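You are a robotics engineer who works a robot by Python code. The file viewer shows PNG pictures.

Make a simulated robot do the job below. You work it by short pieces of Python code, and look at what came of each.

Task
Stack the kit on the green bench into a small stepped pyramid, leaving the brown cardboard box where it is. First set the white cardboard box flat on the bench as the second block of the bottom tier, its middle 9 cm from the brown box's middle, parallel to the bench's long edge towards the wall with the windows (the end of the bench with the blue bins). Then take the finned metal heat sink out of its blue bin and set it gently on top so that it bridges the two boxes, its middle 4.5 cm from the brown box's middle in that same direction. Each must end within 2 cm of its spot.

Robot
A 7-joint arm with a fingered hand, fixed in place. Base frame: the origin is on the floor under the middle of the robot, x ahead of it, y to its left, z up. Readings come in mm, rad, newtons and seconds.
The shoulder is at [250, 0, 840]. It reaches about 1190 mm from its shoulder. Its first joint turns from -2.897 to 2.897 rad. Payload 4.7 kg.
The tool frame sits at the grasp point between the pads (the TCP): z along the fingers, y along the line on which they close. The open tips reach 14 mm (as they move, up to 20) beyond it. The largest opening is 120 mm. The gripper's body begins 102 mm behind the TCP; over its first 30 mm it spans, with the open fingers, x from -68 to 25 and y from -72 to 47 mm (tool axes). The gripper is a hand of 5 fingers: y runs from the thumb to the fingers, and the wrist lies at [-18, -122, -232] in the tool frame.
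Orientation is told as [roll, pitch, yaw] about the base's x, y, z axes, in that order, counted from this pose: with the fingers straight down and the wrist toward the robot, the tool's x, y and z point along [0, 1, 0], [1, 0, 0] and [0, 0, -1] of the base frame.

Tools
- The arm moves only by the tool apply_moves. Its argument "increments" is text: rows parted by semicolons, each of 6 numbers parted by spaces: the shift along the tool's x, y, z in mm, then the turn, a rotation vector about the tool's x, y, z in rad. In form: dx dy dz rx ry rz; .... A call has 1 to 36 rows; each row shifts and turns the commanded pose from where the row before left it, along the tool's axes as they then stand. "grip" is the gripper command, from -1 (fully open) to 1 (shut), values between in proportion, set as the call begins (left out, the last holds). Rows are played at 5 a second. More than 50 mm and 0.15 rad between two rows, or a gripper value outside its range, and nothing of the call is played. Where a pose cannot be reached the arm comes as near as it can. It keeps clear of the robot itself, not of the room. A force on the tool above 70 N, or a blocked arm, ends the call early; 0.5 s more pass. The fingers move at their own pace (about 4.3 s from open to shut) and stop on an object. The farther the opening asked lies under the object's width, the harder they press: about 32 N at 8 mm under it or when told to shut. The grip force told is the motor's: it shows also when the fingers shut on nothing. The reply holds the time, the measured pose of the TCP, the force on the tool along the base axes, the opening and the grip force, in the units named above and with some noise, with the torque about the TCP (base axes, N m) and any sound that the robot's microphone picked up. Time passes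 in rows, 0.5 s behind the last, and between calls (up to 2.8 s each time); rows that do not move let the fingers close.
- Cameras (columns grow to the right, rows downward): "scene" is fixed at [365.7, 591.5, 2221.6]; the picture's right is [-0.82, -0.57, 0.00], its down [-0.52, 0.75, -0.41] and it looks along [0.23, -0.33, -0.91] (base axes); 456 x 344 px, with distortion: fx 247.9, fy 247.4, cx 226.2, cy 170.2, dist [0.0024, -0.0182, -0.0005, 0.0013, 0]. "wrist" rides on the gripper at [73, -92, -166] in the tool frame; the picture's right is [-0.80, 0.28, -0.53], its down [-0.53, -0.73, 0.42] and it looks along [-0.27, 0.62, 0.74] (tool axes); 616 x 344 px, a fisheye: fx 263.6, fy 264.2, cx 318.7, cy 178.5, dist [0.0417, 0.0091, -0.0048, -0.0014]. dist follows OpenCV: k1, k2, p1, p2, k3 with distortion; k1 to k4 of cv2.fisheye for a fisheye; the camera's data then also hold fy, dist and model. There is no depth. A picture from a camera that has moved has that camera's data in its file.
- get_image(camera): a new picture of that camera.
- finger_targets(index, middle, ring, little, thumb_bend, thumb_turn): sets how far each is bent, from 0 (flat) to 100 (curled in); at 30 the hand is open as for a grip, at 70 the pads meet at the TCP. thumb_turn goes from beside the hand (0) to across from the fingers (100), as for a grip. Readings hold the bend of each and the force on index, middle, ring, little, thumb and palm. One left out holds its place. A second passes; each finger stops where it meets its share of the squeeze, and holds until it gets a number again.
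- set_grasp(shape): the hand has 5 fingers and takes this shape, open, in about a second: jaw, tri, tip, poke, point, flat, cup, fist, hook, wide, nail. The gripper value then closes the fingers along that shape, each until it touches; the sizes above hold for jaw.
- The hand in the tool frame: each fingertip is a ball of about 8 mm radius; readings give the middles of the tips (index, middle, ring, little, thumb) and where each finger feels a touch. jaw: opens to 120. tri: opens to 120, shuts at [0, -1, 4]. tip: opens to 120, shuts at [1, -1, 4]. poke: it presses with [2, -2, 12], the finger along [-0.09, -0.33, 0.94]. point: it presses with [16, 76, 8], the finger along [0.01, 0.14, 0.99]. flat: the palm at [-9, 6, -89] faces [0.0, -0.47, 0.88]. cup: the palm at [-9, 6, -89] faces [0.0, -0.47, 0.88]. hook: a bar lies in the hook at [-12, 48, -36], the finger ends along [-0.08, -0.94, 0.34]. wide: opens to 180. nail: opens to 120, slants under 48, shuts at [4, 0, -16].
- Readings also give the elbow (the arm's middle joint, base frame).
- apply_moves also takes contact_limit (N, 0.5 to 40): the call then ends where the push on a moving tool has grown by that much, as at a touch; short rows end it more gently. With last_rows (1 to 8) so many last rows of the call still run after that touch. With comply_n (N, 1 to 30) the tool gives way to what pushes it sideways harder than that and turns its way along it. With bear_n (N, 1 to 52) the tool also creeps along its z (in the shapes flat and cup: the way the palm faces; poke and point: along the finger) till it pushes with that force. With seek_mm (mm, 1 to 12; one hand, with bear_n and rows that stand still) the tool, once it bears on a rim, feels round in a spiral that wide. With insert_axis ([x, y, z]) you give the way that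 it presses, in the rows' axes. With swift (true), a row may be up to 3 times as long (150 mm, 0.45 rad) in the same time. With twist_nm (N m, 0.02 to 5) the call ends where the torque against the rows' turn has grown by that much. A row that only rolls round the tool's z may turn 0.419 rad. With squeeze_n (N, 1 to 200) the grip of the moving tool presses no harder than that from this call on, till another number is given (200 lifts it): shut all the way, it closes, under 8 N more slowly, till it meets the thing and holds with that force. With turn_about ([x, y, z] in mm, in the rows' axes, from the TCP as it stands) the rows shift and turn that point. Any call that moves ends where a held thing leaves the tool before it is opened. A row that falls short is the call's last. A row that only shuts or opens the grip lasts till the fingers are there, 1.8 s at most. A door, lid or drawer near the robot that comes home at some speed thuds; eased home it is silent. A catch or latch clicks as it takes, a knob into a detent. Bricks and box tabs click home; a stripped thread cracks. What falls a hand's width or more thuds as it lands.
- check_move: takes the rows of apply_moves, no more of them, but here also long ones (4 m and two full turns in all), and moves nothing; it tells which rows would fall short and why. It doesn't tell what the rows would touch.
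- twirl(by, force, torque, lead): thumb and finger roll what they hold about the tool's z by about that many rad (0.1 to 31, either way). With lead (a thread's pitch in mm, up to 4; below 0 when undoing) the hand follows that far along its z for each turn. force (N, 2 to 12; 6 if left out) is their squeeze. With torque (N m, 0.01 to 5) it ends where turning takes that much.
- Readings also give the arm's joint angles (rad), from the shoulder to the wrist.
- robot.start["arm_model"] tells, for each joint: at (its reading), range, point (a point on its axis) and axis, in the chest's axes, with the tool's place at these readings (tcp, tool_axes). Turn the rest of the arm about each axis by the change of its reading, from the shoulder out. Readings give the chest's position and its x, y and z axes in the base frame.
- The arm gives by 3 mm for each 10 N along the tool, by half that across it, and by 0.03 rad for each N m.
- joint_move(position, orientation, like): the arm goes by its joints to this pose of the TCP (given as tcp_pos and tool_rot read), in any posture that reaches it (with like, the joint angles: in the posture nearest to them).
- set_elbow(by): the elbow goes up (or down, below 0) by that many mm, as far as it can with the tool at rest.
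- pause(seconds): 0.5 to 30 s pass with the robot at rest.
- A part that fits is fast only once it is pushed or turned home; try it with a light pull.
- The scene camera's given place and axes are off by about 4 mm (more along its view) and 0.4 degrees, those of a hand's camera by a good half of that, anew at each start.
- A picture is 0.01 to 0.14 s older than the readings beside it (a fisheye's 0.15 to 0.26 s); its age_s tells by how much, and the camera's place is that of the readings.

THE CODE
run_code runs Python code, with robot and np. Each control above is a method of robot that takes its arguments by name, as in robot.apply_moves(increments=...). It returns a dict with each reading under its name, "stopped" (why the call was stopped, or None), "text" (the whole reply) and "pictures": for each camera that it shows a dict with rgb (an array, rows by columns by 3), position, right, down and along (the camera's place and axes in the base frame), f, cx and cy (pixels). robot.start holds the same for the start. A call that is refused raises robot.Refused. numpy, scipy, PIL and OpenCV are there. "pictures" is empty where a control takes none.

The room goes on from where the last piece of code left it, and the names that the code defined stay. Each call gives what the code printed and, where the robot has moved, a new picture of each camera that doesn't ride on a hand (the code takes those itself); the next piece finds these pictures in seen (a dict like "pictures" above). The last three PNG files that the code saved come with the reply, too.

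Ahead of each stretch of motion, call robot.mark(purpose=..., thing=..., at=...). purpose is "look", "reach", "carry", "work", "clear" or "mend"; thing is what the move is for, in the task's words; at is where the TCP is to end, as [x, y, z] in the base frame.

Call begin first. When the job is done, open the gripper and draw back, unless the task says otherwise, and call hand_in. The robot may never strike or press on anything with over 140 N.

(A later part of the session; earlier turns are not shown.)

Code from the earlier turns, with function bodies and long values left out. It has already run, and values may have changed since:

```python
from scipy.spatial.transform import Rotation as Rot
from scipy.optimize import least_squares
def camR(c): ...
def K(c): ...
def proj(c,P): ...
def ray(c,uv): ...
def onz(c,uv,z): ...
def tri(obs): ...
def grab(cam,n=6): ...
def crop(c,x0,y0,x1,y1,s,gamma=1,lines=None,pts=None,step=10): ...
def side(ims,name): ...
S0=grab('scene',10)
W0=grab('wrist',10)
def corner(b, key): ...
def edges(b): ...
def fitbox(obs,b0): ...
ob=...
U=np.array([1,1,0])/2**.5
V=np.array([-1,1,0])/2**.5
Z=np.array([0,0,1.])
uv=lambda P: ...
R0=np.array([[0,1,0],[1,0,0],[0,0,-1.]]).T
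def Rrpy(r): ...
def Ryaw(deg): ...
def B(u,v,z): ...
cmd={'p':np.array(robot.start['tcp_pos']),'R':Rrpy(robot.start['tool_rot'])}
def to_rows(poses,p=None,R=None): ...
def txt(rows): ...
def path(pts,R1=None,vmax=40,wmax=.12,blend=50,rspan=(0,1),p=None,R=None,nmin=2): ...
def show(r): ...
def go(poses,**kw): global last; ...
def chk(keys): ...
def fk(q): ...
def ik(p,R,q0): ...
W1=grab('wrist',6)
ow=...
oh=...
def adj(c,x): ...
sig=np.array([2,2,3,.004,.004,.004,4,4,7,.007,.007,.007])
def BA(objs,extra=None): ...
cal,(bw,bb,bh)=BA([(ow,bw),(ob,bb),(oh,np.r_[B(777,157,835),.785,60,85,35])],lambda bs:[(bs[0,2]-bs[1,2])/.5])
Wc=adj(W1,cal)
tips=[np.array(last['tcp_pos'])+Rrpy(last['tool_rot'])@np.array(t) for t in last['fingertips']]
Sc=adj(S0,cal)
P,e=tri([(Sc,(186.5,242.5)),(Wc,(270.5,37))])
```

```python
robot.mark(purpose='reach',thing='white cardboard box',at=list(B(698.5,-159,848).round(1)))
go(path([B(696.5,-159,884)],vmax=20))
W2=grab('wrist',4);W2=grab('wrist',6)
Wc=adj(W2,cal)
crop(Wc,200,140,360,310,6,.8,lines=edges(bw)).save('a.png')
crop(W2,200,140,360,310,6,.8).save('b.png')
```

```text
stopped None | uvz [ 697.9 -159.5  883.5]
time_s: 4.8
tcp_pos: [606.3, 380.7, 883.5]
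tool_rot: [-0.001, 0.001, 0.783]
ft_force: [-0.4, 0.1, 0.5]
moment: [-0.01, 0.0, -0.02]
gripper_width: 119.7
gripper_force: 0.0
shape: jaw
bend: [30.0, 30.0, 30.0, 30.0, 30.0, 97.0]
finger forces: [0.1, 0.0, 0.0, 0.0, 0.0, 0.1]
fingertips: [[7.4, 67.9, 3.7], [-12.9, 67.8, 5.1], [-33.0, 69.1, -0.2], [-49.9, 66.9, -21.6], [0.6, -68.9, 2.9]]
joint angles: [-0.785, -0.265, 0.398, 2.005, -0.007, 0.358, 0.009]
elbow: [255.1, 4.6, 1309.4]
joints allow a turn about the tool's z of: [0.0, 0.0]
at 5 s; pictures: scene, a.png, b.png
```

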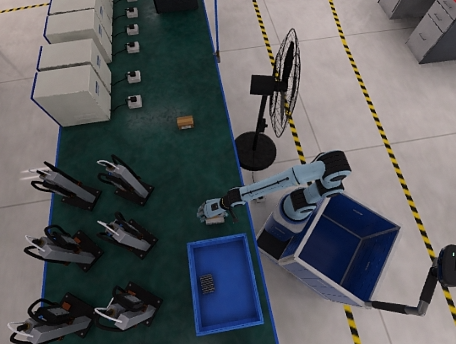

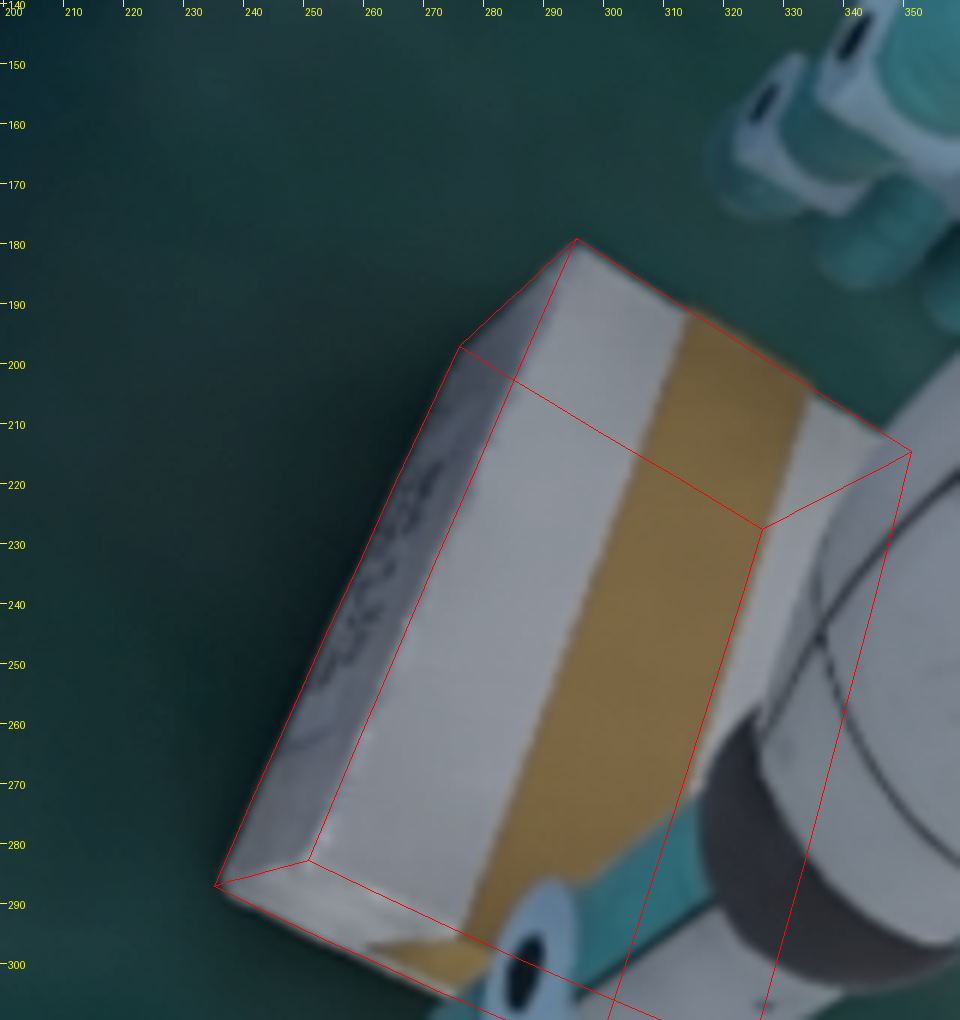

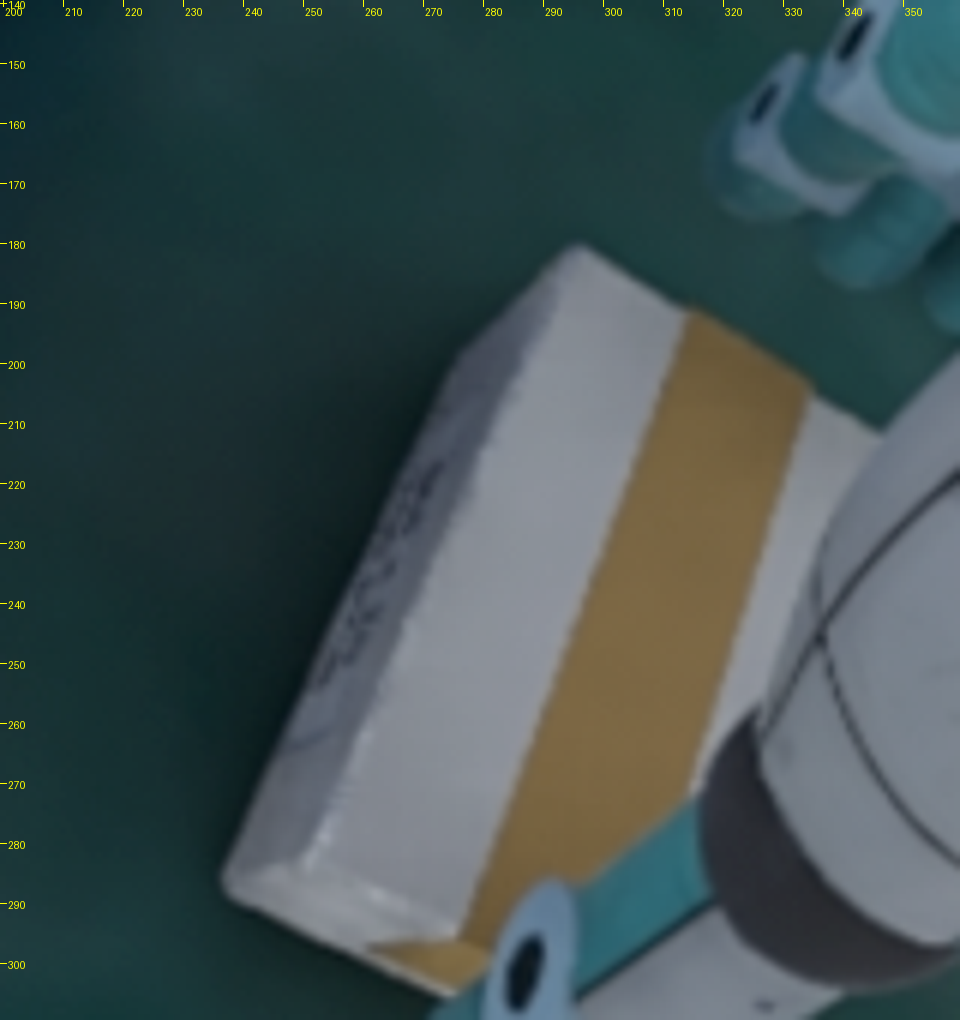

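```python
ow+=[(W2,(1,1,1),(295.5,179.3)),(W2,(-1,1,1),(251,283.3)),(W2,(-1,1,0),(235.5,287.8)),(W2,(1,1,0),(276,198))]
r=go(path([B(697,-159,849)],vmax=14))
if not r['stopped'] and max(r['finger forces'])<1 and abs(r['ft_force'][2])<3:
    r=go([(cmd['p'],cmd['R'])]*2,grip=1,squeeze_n=15)
W3=grab('wrist',3);W3=grab('wrist',5)
crop(adj(W3,cal),200,130,400,330,5,.8,lines=edges(bw)).save('a.png')
```

```text
stopped None | uvz [ 699.  -157.   846.9]
time_s: 6.1
tcp_pos: [605.3, 383.3, 846.9]
tool_rot: [-0.001, 0.001, 0.783]
ft_force: [-1.5, -0.8, 1.7]
moment: [-0.05, 0.01, -0.03]
gripper_width: 120.2
gripper_force: 0.0
shape: jaw
bend: [30.0, 30.0, 30.0, 30.0, 29.0, 97.0]
finger forces: [0.0, 0.1, 0.0, 0.0, 1.4, 0.1]
fingertips: [[7.4, 67.9, 3.7], [-12.9, 67.8, 5.1], [-33.0, 69.1, -0.2], [-49.9, 66.9, -21.6], [0.1, -70.0, 1.9]]
touch: [-, -, -, -, [1.5, -53.2, -18.1]]
joint angles: [-0.789, -0.248, 0.44, 2.028, -0.016, 0.274, 0.019]
elbow: [269.4, 21.6, 1307.7]
joints allow a turn about the tool's z of: [0.0, 0.0]
at 6 s; pictures: scene, a.png
```

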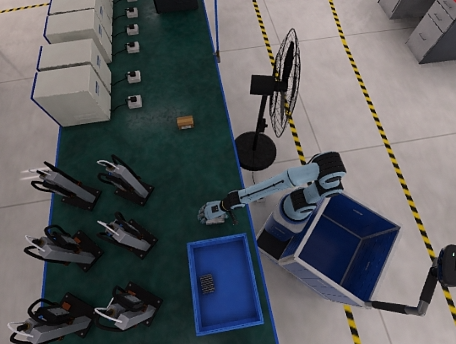

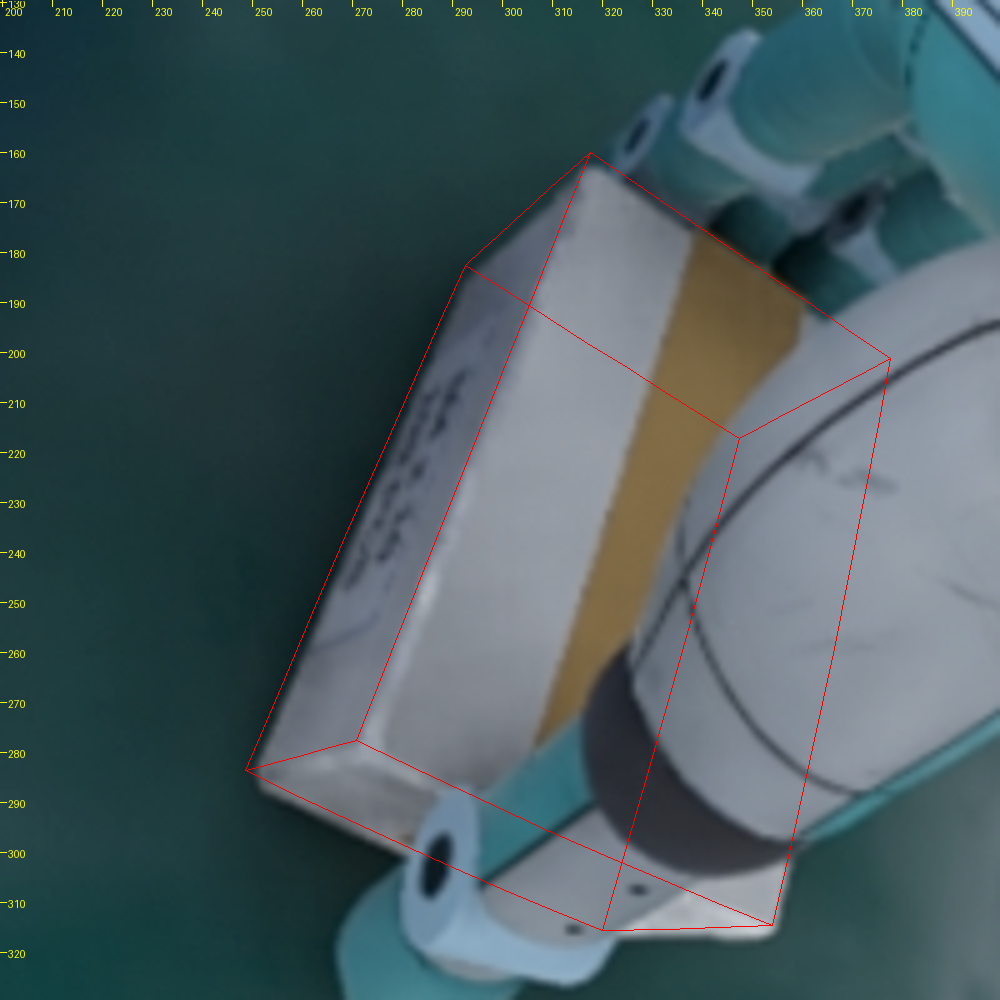

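```python
r=go([(cmd['p'],cmd['R'])]*1,grip=1,squeeze_n=14)
W4=grab('wrist',3);W4=grab('wrist',5)
crop(adj(W4,cal),200,130,400,330,5,.8,lines=edges(bw)).save('a.png')
```

```text
stopped None | uvz [ 698.9 -157.   847.1]
time_s: 8.1
tcp_pos: [605.2, 383.2, 847.1]
tool_rot: [0.0, 0.001, 0.783]
ft_force: [0.0, -1.6, 2.0]
mean force: [-0.25, -0.51, 1.25]
moment: [-0.1, 0.09, 0.06]
gripper_width: 101.8
gripper_force: 14.0
shape: jaw
bend: [41.0, 40.0, 41.0, 46.0, 32.0, 98.0]
finger forces: [9.8, 4.9, 2.5, 0.0, 19.0, 0.0]
fingertips: [[6.8, 51.9, 5.2], [-12.8, 53.1, 4.6], [-33.3, 53.1, 0.3], [-51.1, 46.9, -14.2], [0.0, -66.7, 3.3]]
touch: [[6.9, 46.3, 4.8], [-13.6, 47.1, 4.8], [-32.8, 47.3, 0.5], -, [1.7, -53.1, -18.0]]
joint angles: [-0.789, -0.246, 0.44, 2.028, -0.01, 0.276, 0.012]
elbow: [271.8, 21.0, 1309.0]
joints allow a turn about the tool's z of: [0.0, 0.0]
at 8 s; pictures: scene, a.png
```

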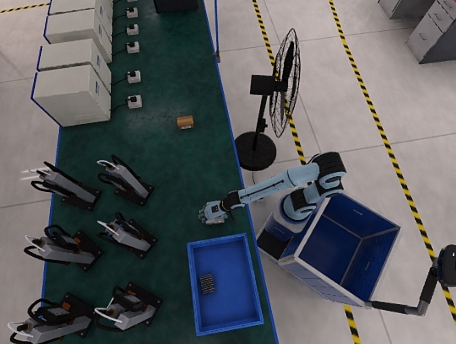

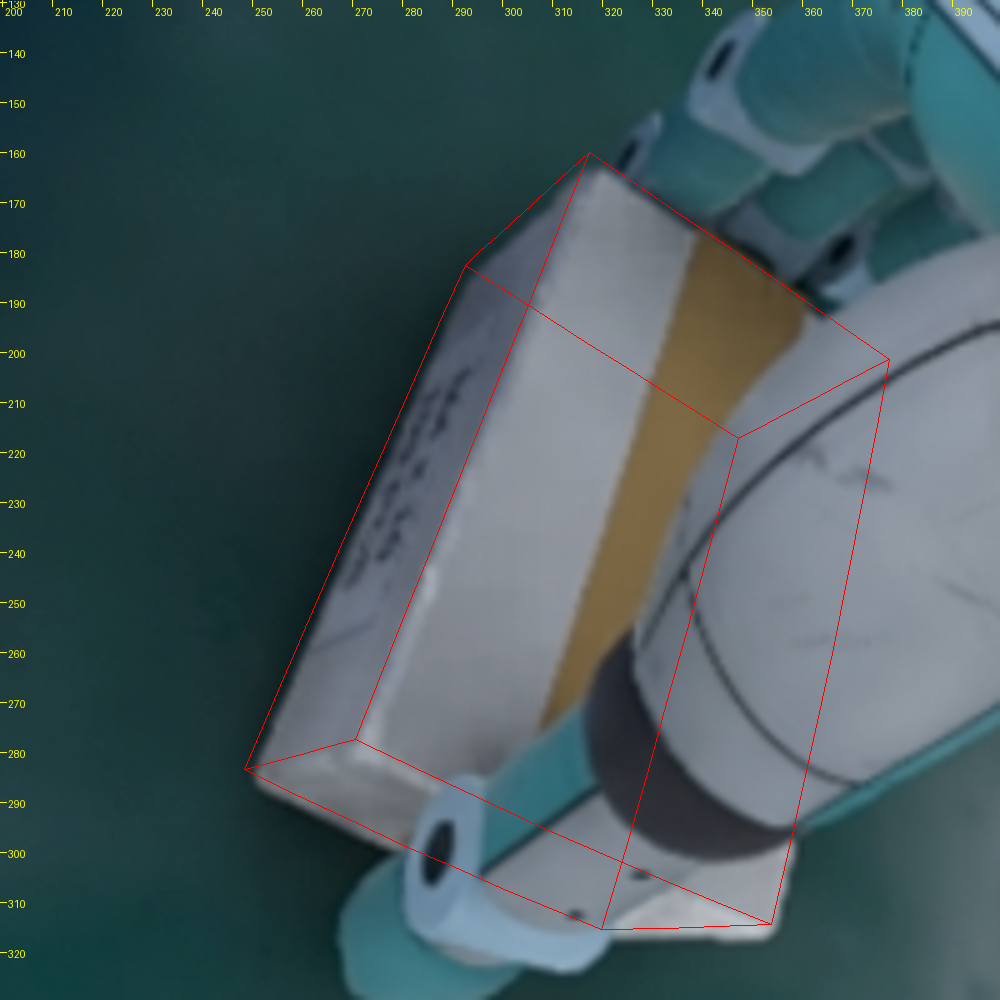

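```python
grip_w=dict(last)
ow+=[(W4,(1,1,1),(319.3,162)),(W4,(-1,1,1),(272.3,280)),(W4,(-1,1,0),(249.8,286.5)),(W4,(1,1,0),(293.3,184.5)),(W4,(-1,-1,1),(355,317.5))]
ex=lambda bs:[(bs[0,2]-bs[1,2])/.5,(bs[0,:3]@U-695.8)/1.,(bs[0,4]-100.3)/.7,(bs[0,2]+bs[0,6]-865)/1.5]
cal,(bw,bb,bh)=BA([(ow,bw),(ob,bb),(oh,bh)],ex)
off_w=np.array(grip_w['tcp_pos'])-bw[:3];print(uv(off_w))
tgt=bb[:3]+90*V+off_w;print(uv(tgt))
robot.mark(purpose='carry',thing='white cardboard box',at=list(tgt.round(1)))
p0=cmd['p']
r=go(path([p0+85*Z,tgt+85*Z,tgt+45*Z],vmax=36,blend=55))
W5=grab('wrist',4);W5=grab('wrist',6);S5=grab('scene',8)
bw5=bw.copy();bw5[:3]=np.array(r['tcp_pos'])-off_w
crop(adj(W5,cal),200,130,460,344,5,.8,lines=edges(bw5)+edges(bb)).save('a.png')
side([crop(adj(S5,cal),160,100,220,160,10,.8,lines=edges(bw5)+edges(bb)),crop(S5,160,100,220,160,10,.8)],'b.png')
```

```text
rms 0.6542643322126076 cal [ 0.169 -0.044 -0.794  0.656 -0.732  0.651 -0.386  0.121  1.033  0.784
  0.673  0.383]
[ 695.8 -167.2  820.3] 45.2 [100.382  66.098  44.576] sd [1.4 1.3 1.5 0.  0.5 0.6 0.8]
[ 786.9 -826.3  820.2] 44.7 [100.246  66.492  43.493] sd [3.8 3.2 1.6 0.  1.9 2.1 1.9]
[783.1 162.2 826.7] 48.3 [60.018 80.292 34.076] sd [1.8 2.6 2.7 0.  1.  1.1 1.1]
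[ 3.1 10.2 26.8]
[ 790.  -726.1  847. ]
stopped None | uvz [ 790.9 -728.8  889.6]
time_s: 12.8
tcp_pos: [1074.6, 43.9, 889.6]
tool_rot: [0.0, -0.001, 0.783]
ft_force: [-1.1, 0.2, -3.3]
moment: [0.03, 0.04, 0.01]
gripper_width: 97.4
gripper_force: 14.1
shape: jaw
bend: [41.0, 41.0, 41.0, 46.0, 34.0, 98.0]
finger forces: [8.7, 4.2, 2.5, 0.0, 14.1, 0.0]
fingertips: [[7.2, 50.3, 5.1], [-12.9, 51.8, 5.0], [-32.5, 52.5, 0.8], [-50.8, 48.0, -14.3], [0.1, -65.2, 3.6]]
touch: [[6.6, 45.9, 4.9], [-12.9, 44.3, 5.2], [-33.0, 45.9, 0.5], -, [1.1, -54.7, -17.9]]
joint angles: [0.073, 0.522, 0.262, 1.049, 0.599, 0.941, -1.126]
elbow: [570.8, -23.4, 1193.0]
joints allow a turn about the tool's z of: [2.793, -1.047]
at 13 s; pictures: scene, a.png, b.png
```

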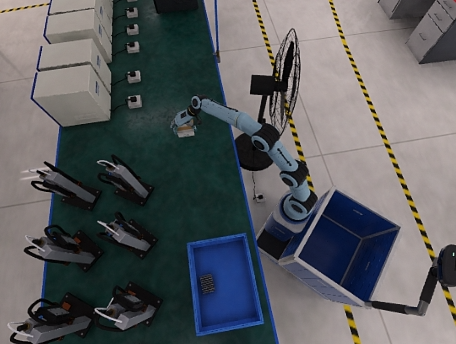

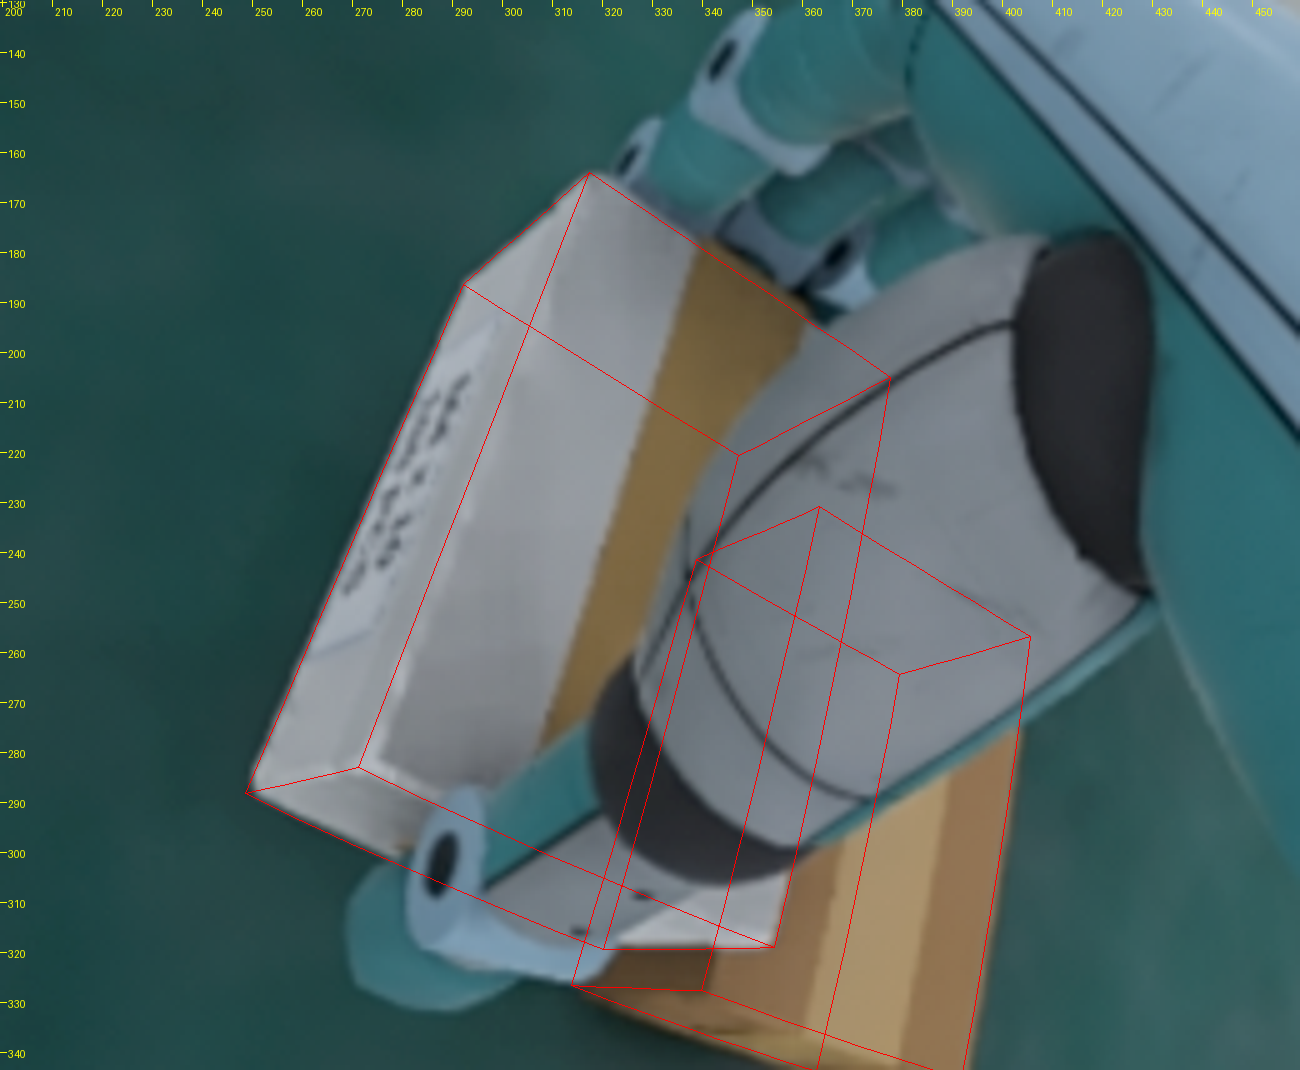

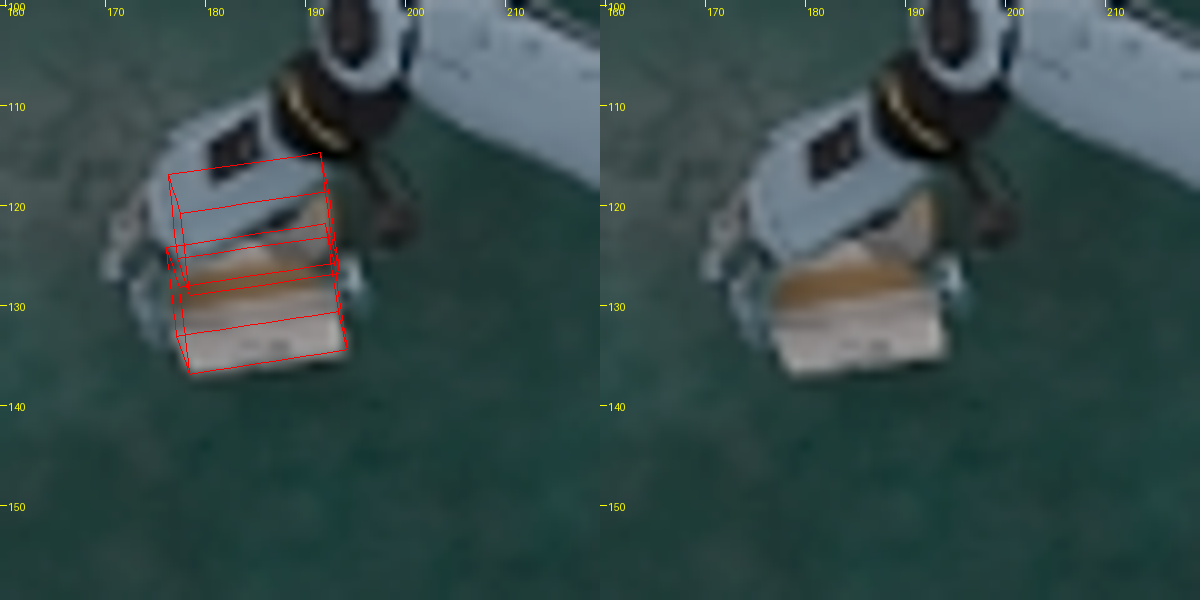

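```python
p0=cmd['p'].copy();dz=np.cumsum([5]*7+[3,2,2,1.5,1.5,1.5,1.5])
r=go([(p0-d*Z-1.5*U*min(1,d/25),cmd['R']) for d in dz],contact_limit=4)
```

```text
stopped stopped in row 14: the force on the tool changed by as much as was asked; the commanded pose now lies on the row's line, as far along as the tool got | uvz [ 790.1 -727.8  847.7]
time_s: 16.2
tcp_pos: [1073.3, 44.0, 847.7]
tool_rot: [-0.003, -0.001, 0.783]
ft_force: [0.5, 0.4, -1.6]
moment: [-0.01, -0.03, 0.03]
gripper_width: 97.7
gripper_force: 13.4
shape: jaw
bend: [42.0, 41.0, 41.0, 46.0, 34.0, 98.0]
finger forces: [8.7, 4.0, 1.8, 0.0, 13.3, 0.0]
fingertips: [[7.2, 50.3, 5.1], [-12.9, 51.8, 5.0], [-33.3, 52.5, -0.6], [-50.8, 48.0, -14.3], [-0.2, -65.6, 3.5]]
touch: [[7.6, 45.2, 5.3], [-13.2, 45.0, 5.0], [-33.0, 46.0, 0.0], -, [1.0, -55.3, -18.3]]
joint angles: [0.073, 0.517, 0.309, 1.091, 0.635, 0.871, -1.189]
elbow: [579.6, -24.5, 1184.7]
joints allow a turn about the tool's z of: [2.793, -1.222]
stopped in row 14: the force on the tool changed by as much as was asked; the commanded pose now lies on the row's line, as far along as the tool got
at 16 s; pictures: scene
```

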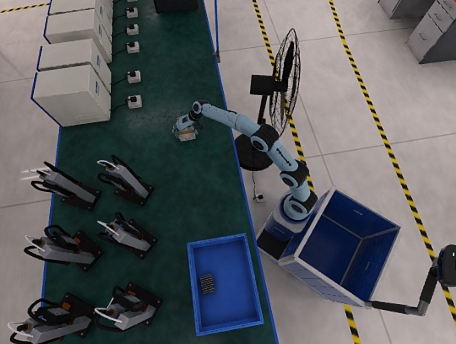

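```python
place_w=dict(last)
p0=cmd['p'].copy()
robot.mark(purpose='clear',thing='white cardboard box',at=list((p0+50*Z).round(1)))
r=go([(p0,cmd['R'])],grip=-1)
assert r['gripper_width']>116
uh=np.array([np.cos(bh[3]),np.sin(bh[3]),0]);Rh=Ryaw(np.degrees(bh[3])-90)
gh=bh[:3]+8*uh+22*Z
ps=path([p0+120*Z-3*U,B(750,-200,1030),np.r_[gh[:2],1030],np.r_[gh[:2],965]],Rh,vmax=46,blend=70,rspan=(.08,.88))
print(len(ps),robot.check_move(increments=txt(to_rows(ps)))['text'])
robot.mark(purpose='reach',thing='finned metal heat sink',at=list(gh.round(1)))
r=go(ps)
W6=grab('wrist',4);W6=grab('wrist',6);S6=grab('scene',10)
bw6=bw.copy();bw6[:3]=np.array(place_w['tcp_pos'])-off_w
crop(adj(W6,cal),0,0,616,344,2,.7,lines=edges(bh),step=50).save('a.png')
side([crop(adj(S6,cal),165,105,205,150,14,.8,lines=edges(bw6)+edges(bb)),crop(S6,165,105,205,150,14,.8)],'b.png')
crop(W6,210,200,320,320,8,.6).save('c.png')
```

```text
stopped None | uvz [ 790.2 -727.8  847.5]
time_s: 18.0
tcp_pos: [1073.4, 44.1, 847.5]
tool_rot: [-0.001, -0.001, 0.783]
ft_force: [-0.6, 0.5, 0.2]
mean force: [-0.25, -0.35, -0.03]
moment: [-0.02, -0.01, 0.02]
gripper_width: 112.1
gripper_force: 0.1
shape: jaw
bend: [31.0, 30.0, 30.0, 34.0, 34.0, 98.0]
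finger forces: [0.0, 0.0, 0.0, 0.0, 0.0, 0.0]
fingertips: [[8.7, 68.2, 3.2], [-13.3, 68.6, 5.3], [-32.9, 69.0, 1.0], [-50.5, 62.1, -21.1], [0.1, -69.2, 1.7]]
joint angles: [0.073, 0.517, 0.309, 1.091, 0.635, 0.873, -1.187]
elbow: [576.9, -22.8, 1187.4]
joints allow a turn about the tool's z of: [2.793, -1.222]
Traceback (most recent call last):
  File "code14", line 6, in <module>
    assert r['gripper_width']>116
           ^^^^^^^^^^^^^^^^^^^^^^
AssertionError
at 18 s; pictures: scene
```

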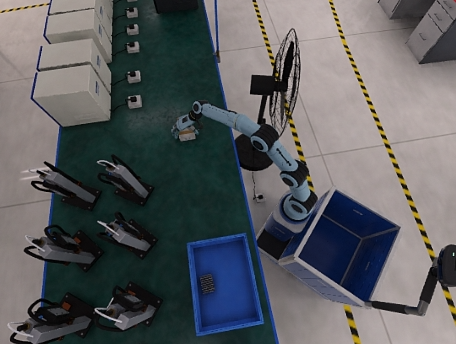

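```python
uh=np.array([np.cos(bh[3]),np.sin(bh[3]),0]);Rh=Ryaw(np.degrees(bh[3])-90)
gh=bh[:3]+8*uh+22*Z
ps=path([p0+120*Z-5*U,B(750,-200,1030),np.r_[gh[:2],1030],np.r_[gh[:2],965]],Rh,vmax=46,blend=70,rspan=(.08,.88))
print(len(ps),robot.check_move(increments=txt(to_rows(ps)))['text'])
robot.mark(purpose='reach',thing='finned metal heat sink',at=list(gh.round(1)))
r=go(ps)
W6=grab('wrist',4);W6=grab('wrist',6);S6=grab('scene',10)
bw6=bw.copy();bw6[:3]=np.array(place_w['tcp_pos'])-off_w
crop(adj(W6,cal),0,0,616,344,2,.7,lines=edges(bh),step=50).save('a.png')
side([crop(adj(S6,cal),165,105,205,150,14,.8,lines=edges(bw6)+edges(bb)),crop(S6,165,105,205,150,14,.8)],'b.png')
crop(W6,210,200,320,320,8,.6).save('c.png')
```

```text
25 every row is in reach
fingertips at the last pose, as now bent (base frame): [[500.0, 637.0, 961.0], [487.0, 620.0, 960.0], [474.0, 605.0, 964.0], [457.0, 596.0, 985.0], [393.0, 722.0, 963.0]]
stopped None | uvz [791.  163.4 967.4]
time_s: 26.2
tcp_pos: [443.8, 674.9, 967.4]
tool_rot: [0.0, 0.0, -0.73]
ft_force: [0.5, 0.2, -0.2]
moment: [0.01, 0.01, -0.02]
gripper_width: 112.1
gripper_force: 0.1
shape: jaw
bend: [31.0, 30.0, 30.0, 33.0, 34.0, 97.0]
finger forces: [0.0, 0.1, 0.0, 0.1, 0.0, 0.0]
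fingertips: [[7.2, 67.7, 4.6], [-13.3, 68.6, 5.3], [-32.9, 69.0, 1.0], [-50.9, 63.0, -19.8], [0.1, -69.2, 1.7]]
joint angles: [-1.45, 0.515, 0.215, 0.953, -0.538, 1.827, 2.14]
elbow: [287.2, 314.5, 1206.6]
joints allow a turn about the tool's z of: [0.349, -4.189]
at 37 s; pictures: scene, a.png, b.png, c.png
```

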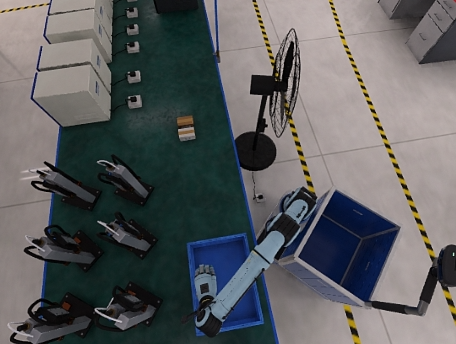

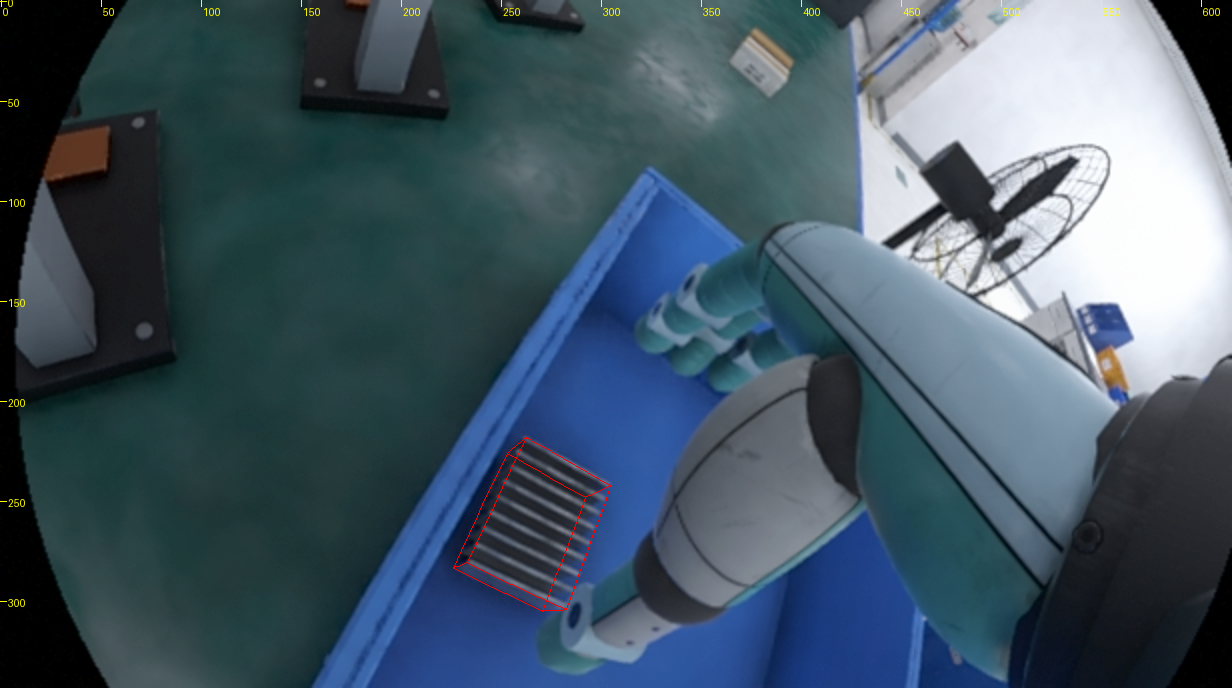

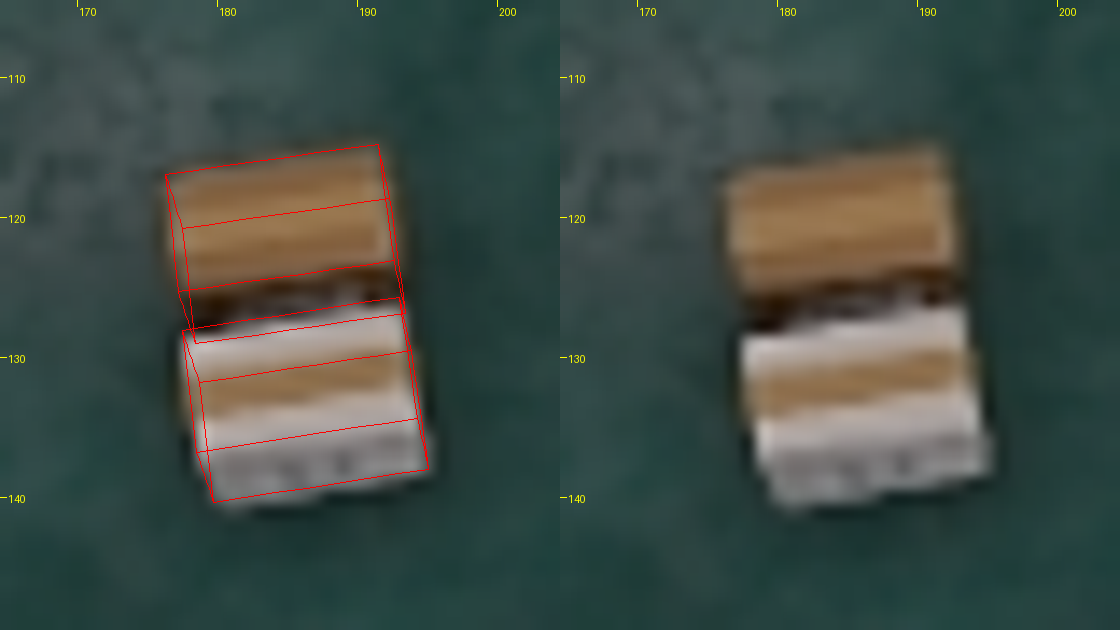

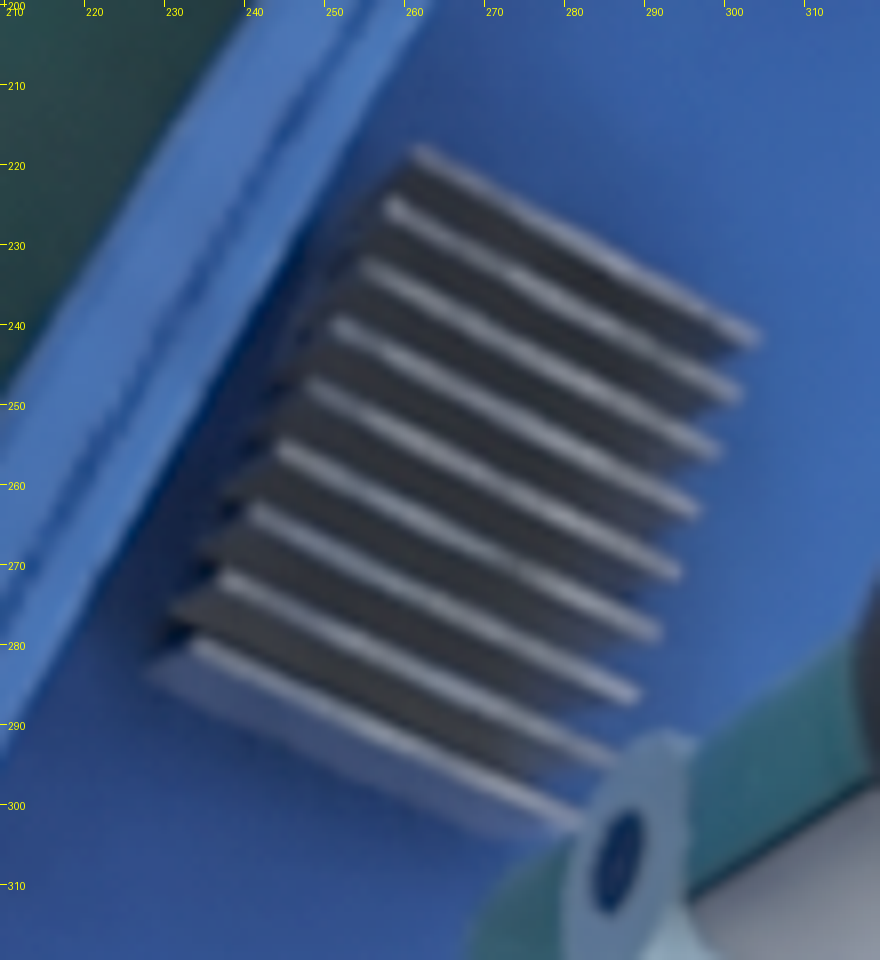

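```python
oh+=[(W6,(1,-1,1),(261.5,217)),(W6,(-1,-1,1),(305,241.3)),(W6,(1,1,1),(233,280.5)),(W6,(1,1,0),(227,283.5))]
cal,(bw,bb,bh)=BA([(ow,bw),(ob,bb),(oh,bh)],ex)
Wc=adj(W6,cal);Sc=adj(S0,cal)
P,e=tri([(Sc,(186.5,242.5)),(adj(W1,cal),(270.5,37)),(Wc,(324,83))]);print('rim corner',uv(P),e)
print('inner rim',[uv(onz(Wc,q,P[2])) for q in[(264,200),(234,255),(210,294)]])
print('inner floor corner',uv(onz(Wc,(297,155),bh[2])))
print('tapes',uv(onz(Sc,(184.3,120),864)),uv(onz(Sc,(185.6,131.8),864)))
```

```text
rms 0.6578161587837483 cal [ 0.357  0.102 -0.753  0.646 -0.776  0.493 -0.387  0.114  1.043  0.733
  0.672  0.34 ]
[ 695.8 -167.7  820.3] 45.1 [100.404  66.107  44.578] sd [0.8 0.6 1.5 0.  0.5 0.6 0.8]
[ 786.7 -827.2  820.2] 44.7 [100.305  66.529  43.483] sd [3.6 1.4 1.6 0.  1.8 2.1 1.9]
[783.2 161.6 827.1] 48.7 [60.187 80.335 33.813] sd [0.6 0.6 1.8 0.  0.7 0.7 1. ]
rim corner [848.2 -37.9 948.5] [array([-0.1,  0.2]), array([0.1, 0.5]), array([ 0.5, -0. ])]
inner rim [array([835.8, 153.3, 948.5]), array([834.9, 205.5, 948.5]), array([836.4, 238.4, 948.5])]
inner floor corner [811.3 -17.3 827.1]
tapes [ 787.6 -827.3  864. ] [ 789.  -735.7  864. ]
at 37 s; pictures: none, as the robot has not moved
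```

```python
uh=np.array([np.cos(bh[3]),np.sin(bh[3]),0]);Rh=Ryaw(np.degrees(bh[3])-90)
gh=bh[:3]+7*uh+21.5*Z
r=go(path([gh],Rh,vmax=24))
if not r['stopped'] and max(r['finger forces'])<1 and np.linalg.norm(r['ft_force'])<3:
    r=go([(cmd['p'],cmd['R'])],grip=1,squeeze_n=18)
W7=grab('wrist',2);W7=grab('wrist',4)
crop(adj(W7,cal),160,110,420,340,4,.7,lines=edges(bh)).save('a.png')
```

```text
stopped None | uvz [793.2 161.8 862.6]
time_s: 41.2
tcp_pos: [446.5, 675.3, 862.6]
tool_rot: [0.011, 0.055, -0.73]
ft_force: [2.6, -2.3, 22.8]
moment: [1.14, 1.3, 0.0]
gripper_width: 117.4
gripper_force: 0.0
shape: jaw
bend: [31.0, 30.0, 30.0, 31.0, 25.0, 97.0]
finger forces: [0.0, 0.1, 0.0, 0.1, 23.2, 0.1]
fingertips: [[7.2, 67.7, 4.6], [-13.3, 68.6, 5.3], [-32.9, 69.0, 1.0], [-51.4, 64.8, -20.6], [-2.3, -75.7, 0.1]]
touch: [-, -, -, -, [-2.2, -76.0, 6.7]]
joint angles: [-1.435, 0.476, 0.33, 1.082, -0.485, 1.602, 2.239]
elbow: [292.0, 313.5, 1194.7]
joints allow a turn about the tool's z of: [0.873, -1.745]
at 41 s; pictures: scene, a.png
```

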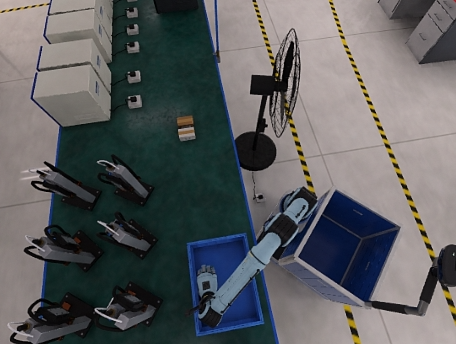

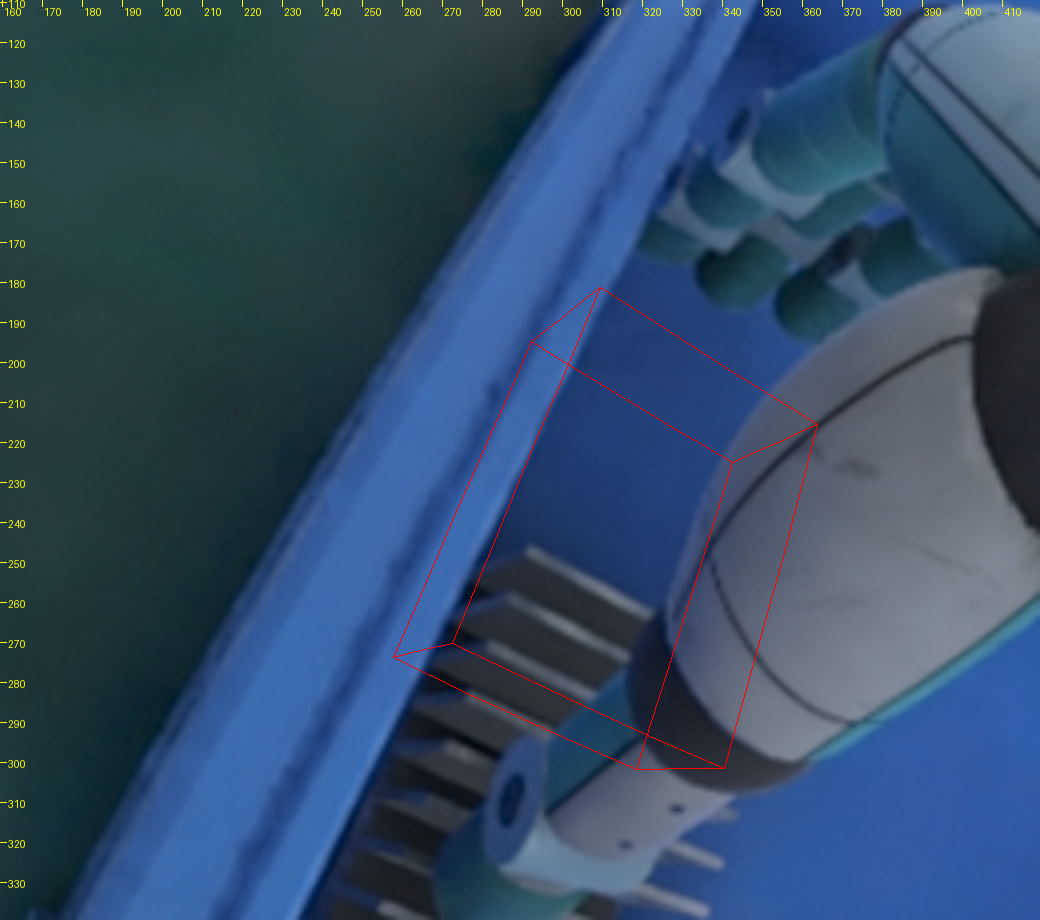

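```python
Wc=adj(W7,cal);c1=onz(Wc,(291,245.7),861);c2=onz(Wc,(322,262),861);print(uv(c1),uv(c2),uv(corner(bh,(1,-1,1))))
sh=c1-corner(bh,(1,-1,1));sh[2]=0;print(uv(sh))
p0=cmd['p'].copy();hov=p0+(sh@V)*V;hov[2]=910
robot.mark(purpose='mend',thing='finned metal heat sink',at=list(hov.round(1)))
r=go(path([np.r_[p0[:2],910],hov],vmax=20,blend=22))
W8a=grab('wrist',2);W8=grab('wrist',5)
bh8=bh.copy();bh8[:3]+=sh
crop(adj(W8,cal),0,0,616,344,2,.7,lines=edges(bh8),step=50).save('a.png')
crop(W8,220,180,350,320,7,.6).save('c.png')
```

```text
[806.4 180.6 861. ] [778.2 178.9 861. ] [815.8 123.4 860.9]
[-9.4 57.2  0. ]
stopped None | uvz [791.  220.3 909.6]
time_s: 43.3
tcp_pos: [403.6, 715.1, 909.6]
tool_rot: [-0.001, -0.001, -0.73]
ft_force: [-0.2, 0.0, 1.2]
moment: [-0.03, -0.02, 0.03]
gripper_width: 117.4
gripper_force: 0.1
shape: jaw
bend: [31.0, 30.0, 30.0, 31.0, 30.0, 97.0]
finger forces: [0.0, 0.0, 0.1, 0.0, 0.0, 0.0]
fingertips: [[7.2, 67.7, 4.6], [-13.3, 68.6, 5.3], [-32.9, 69.0, 1.0], [-51.4, 64.8, -20.6], [-0.1, -69.5, 2.1]]
joint angles: [-1.506, 0.618, 0.223, 0.892, -0.511, 1.812, 2.215]
elbow: [273.8, 351.6, 1170.5]
joints allow a turn about the tool's z of: [0.349, -4.363]
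at 43 s; pictures: scene, a.png, c.png
```

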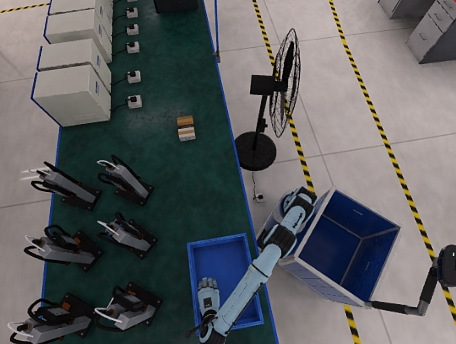

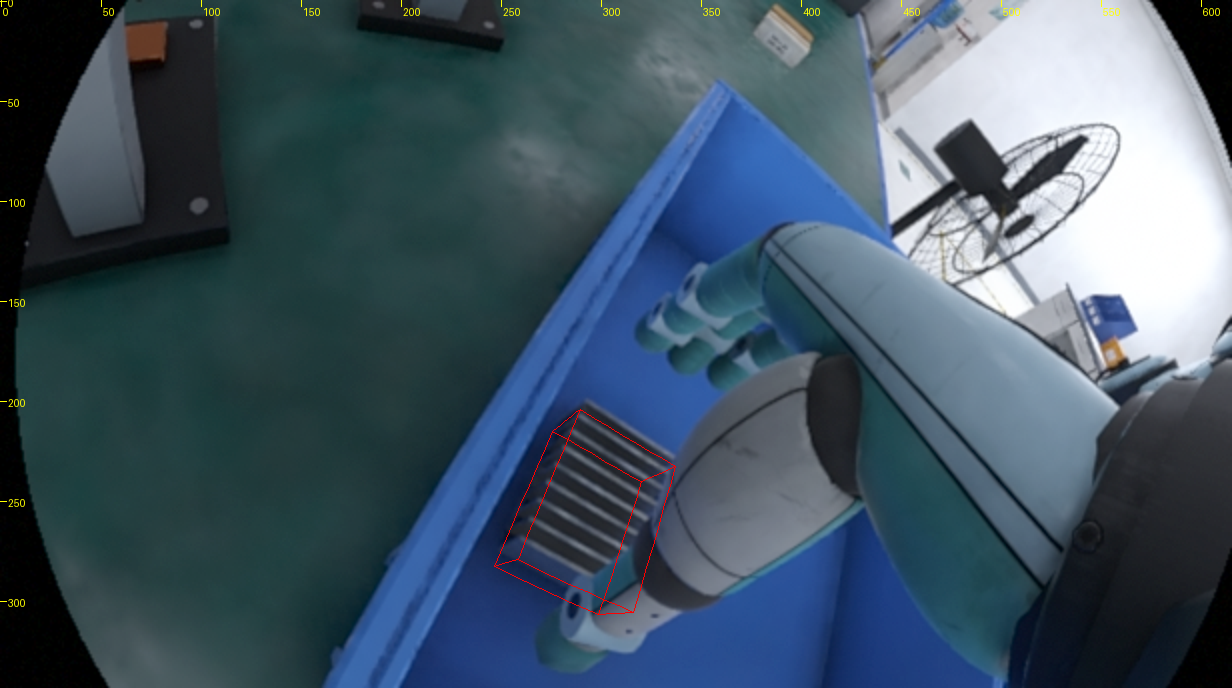

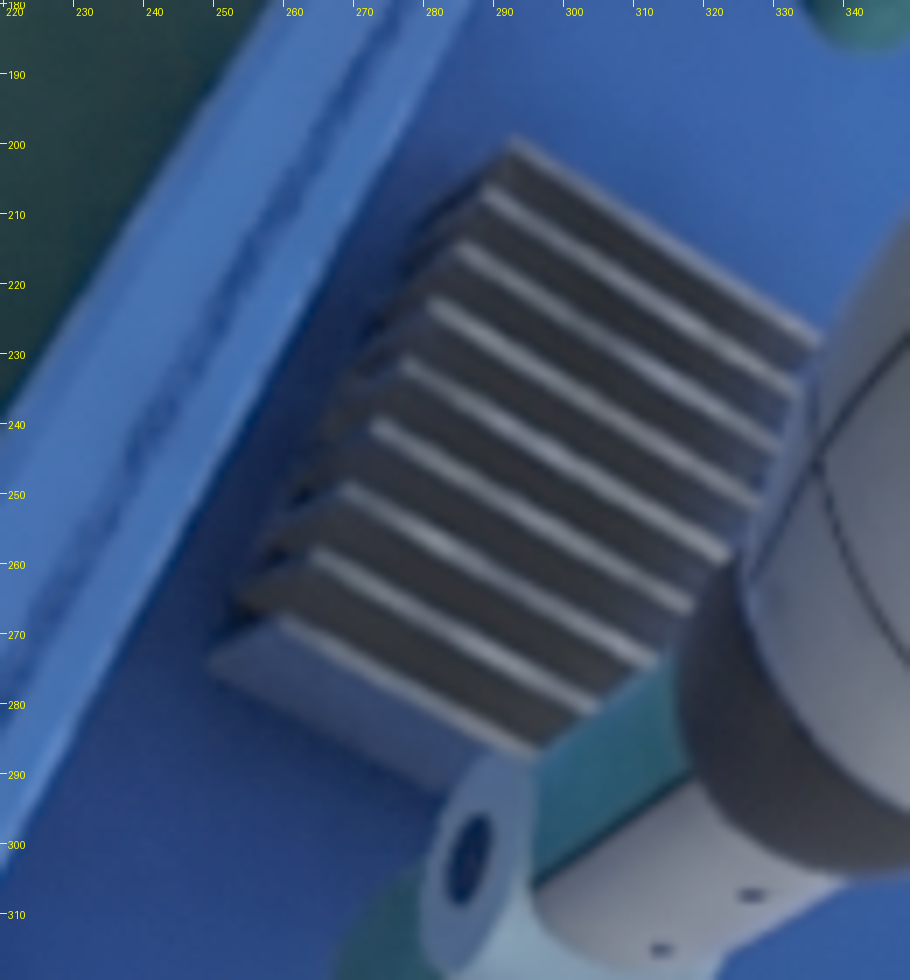

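```python
Wc=adj(W8,cal)
o8=[((1,-1,1),(292.7,198.8)),((1,1,1),(259,268.3)),((1,1,0),(248.7,275.3)),((-1,0,1),(324.3,259.2)),((1,0,1),(276.5,231.3)),((-1,.245,1),(319,266.5))]
for freez in(0,1):
    def mk(x):
        b=bh.copy();b[0],b[1],b[3]=x[:3]
        if freez:b[2]=x[3]
        return b
    rr=least_squares(lambda x:np.concatenate([proj(Wc,corner(mk(x),k))[0]-q for k,q in o8]),[bh8[0],bh8[1],bh8[3],827][:3+freez],x_scale='jac')
    b=mk(rr.x);print(uv(b[:3]),np.degrees(b[3]),rr.fun)
    if not freez:bh9=b
print('rim corner',uv(onz(Wc,(359.5,39.5),948.5)),'inner',[uv(onz(Wc,q,948.5)) for q in[(287,180),(253,243),(220,305)]])
W9=grab('wrist',5);print('diff',np.abs(W9['rgb'].astype(float)-W8['rgb'])[190:300,240:340].mean())
crop(adj(W9,cal),220,180,350,320,7,.6,lines=edges(bh9)).save('c.png')
```

```text
[777.2 211.6 827.1] 47.411904660720296 [-2.112 -1.835 -0.902  0.776 -2.334 -1.669  2.669  0.67  -1.095 -0.921
  5.183  2.224]
[773.  206.  813.6] 47.37459328647385 [-2.557  1.142  0.575 -0.29  -0.376 -2.857  0.235  0.31  -0.701  0.341
  2.854  1.369]
rim corner [847.3 -31.8 948.5] inner [array([836.2, 222.7, 948.5]), array([835.9, 268.5, 948.5]), array([836. , 304.3, 948.5])]
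diff 1.2767878787878788
at 43 s; pictures: c.png
```

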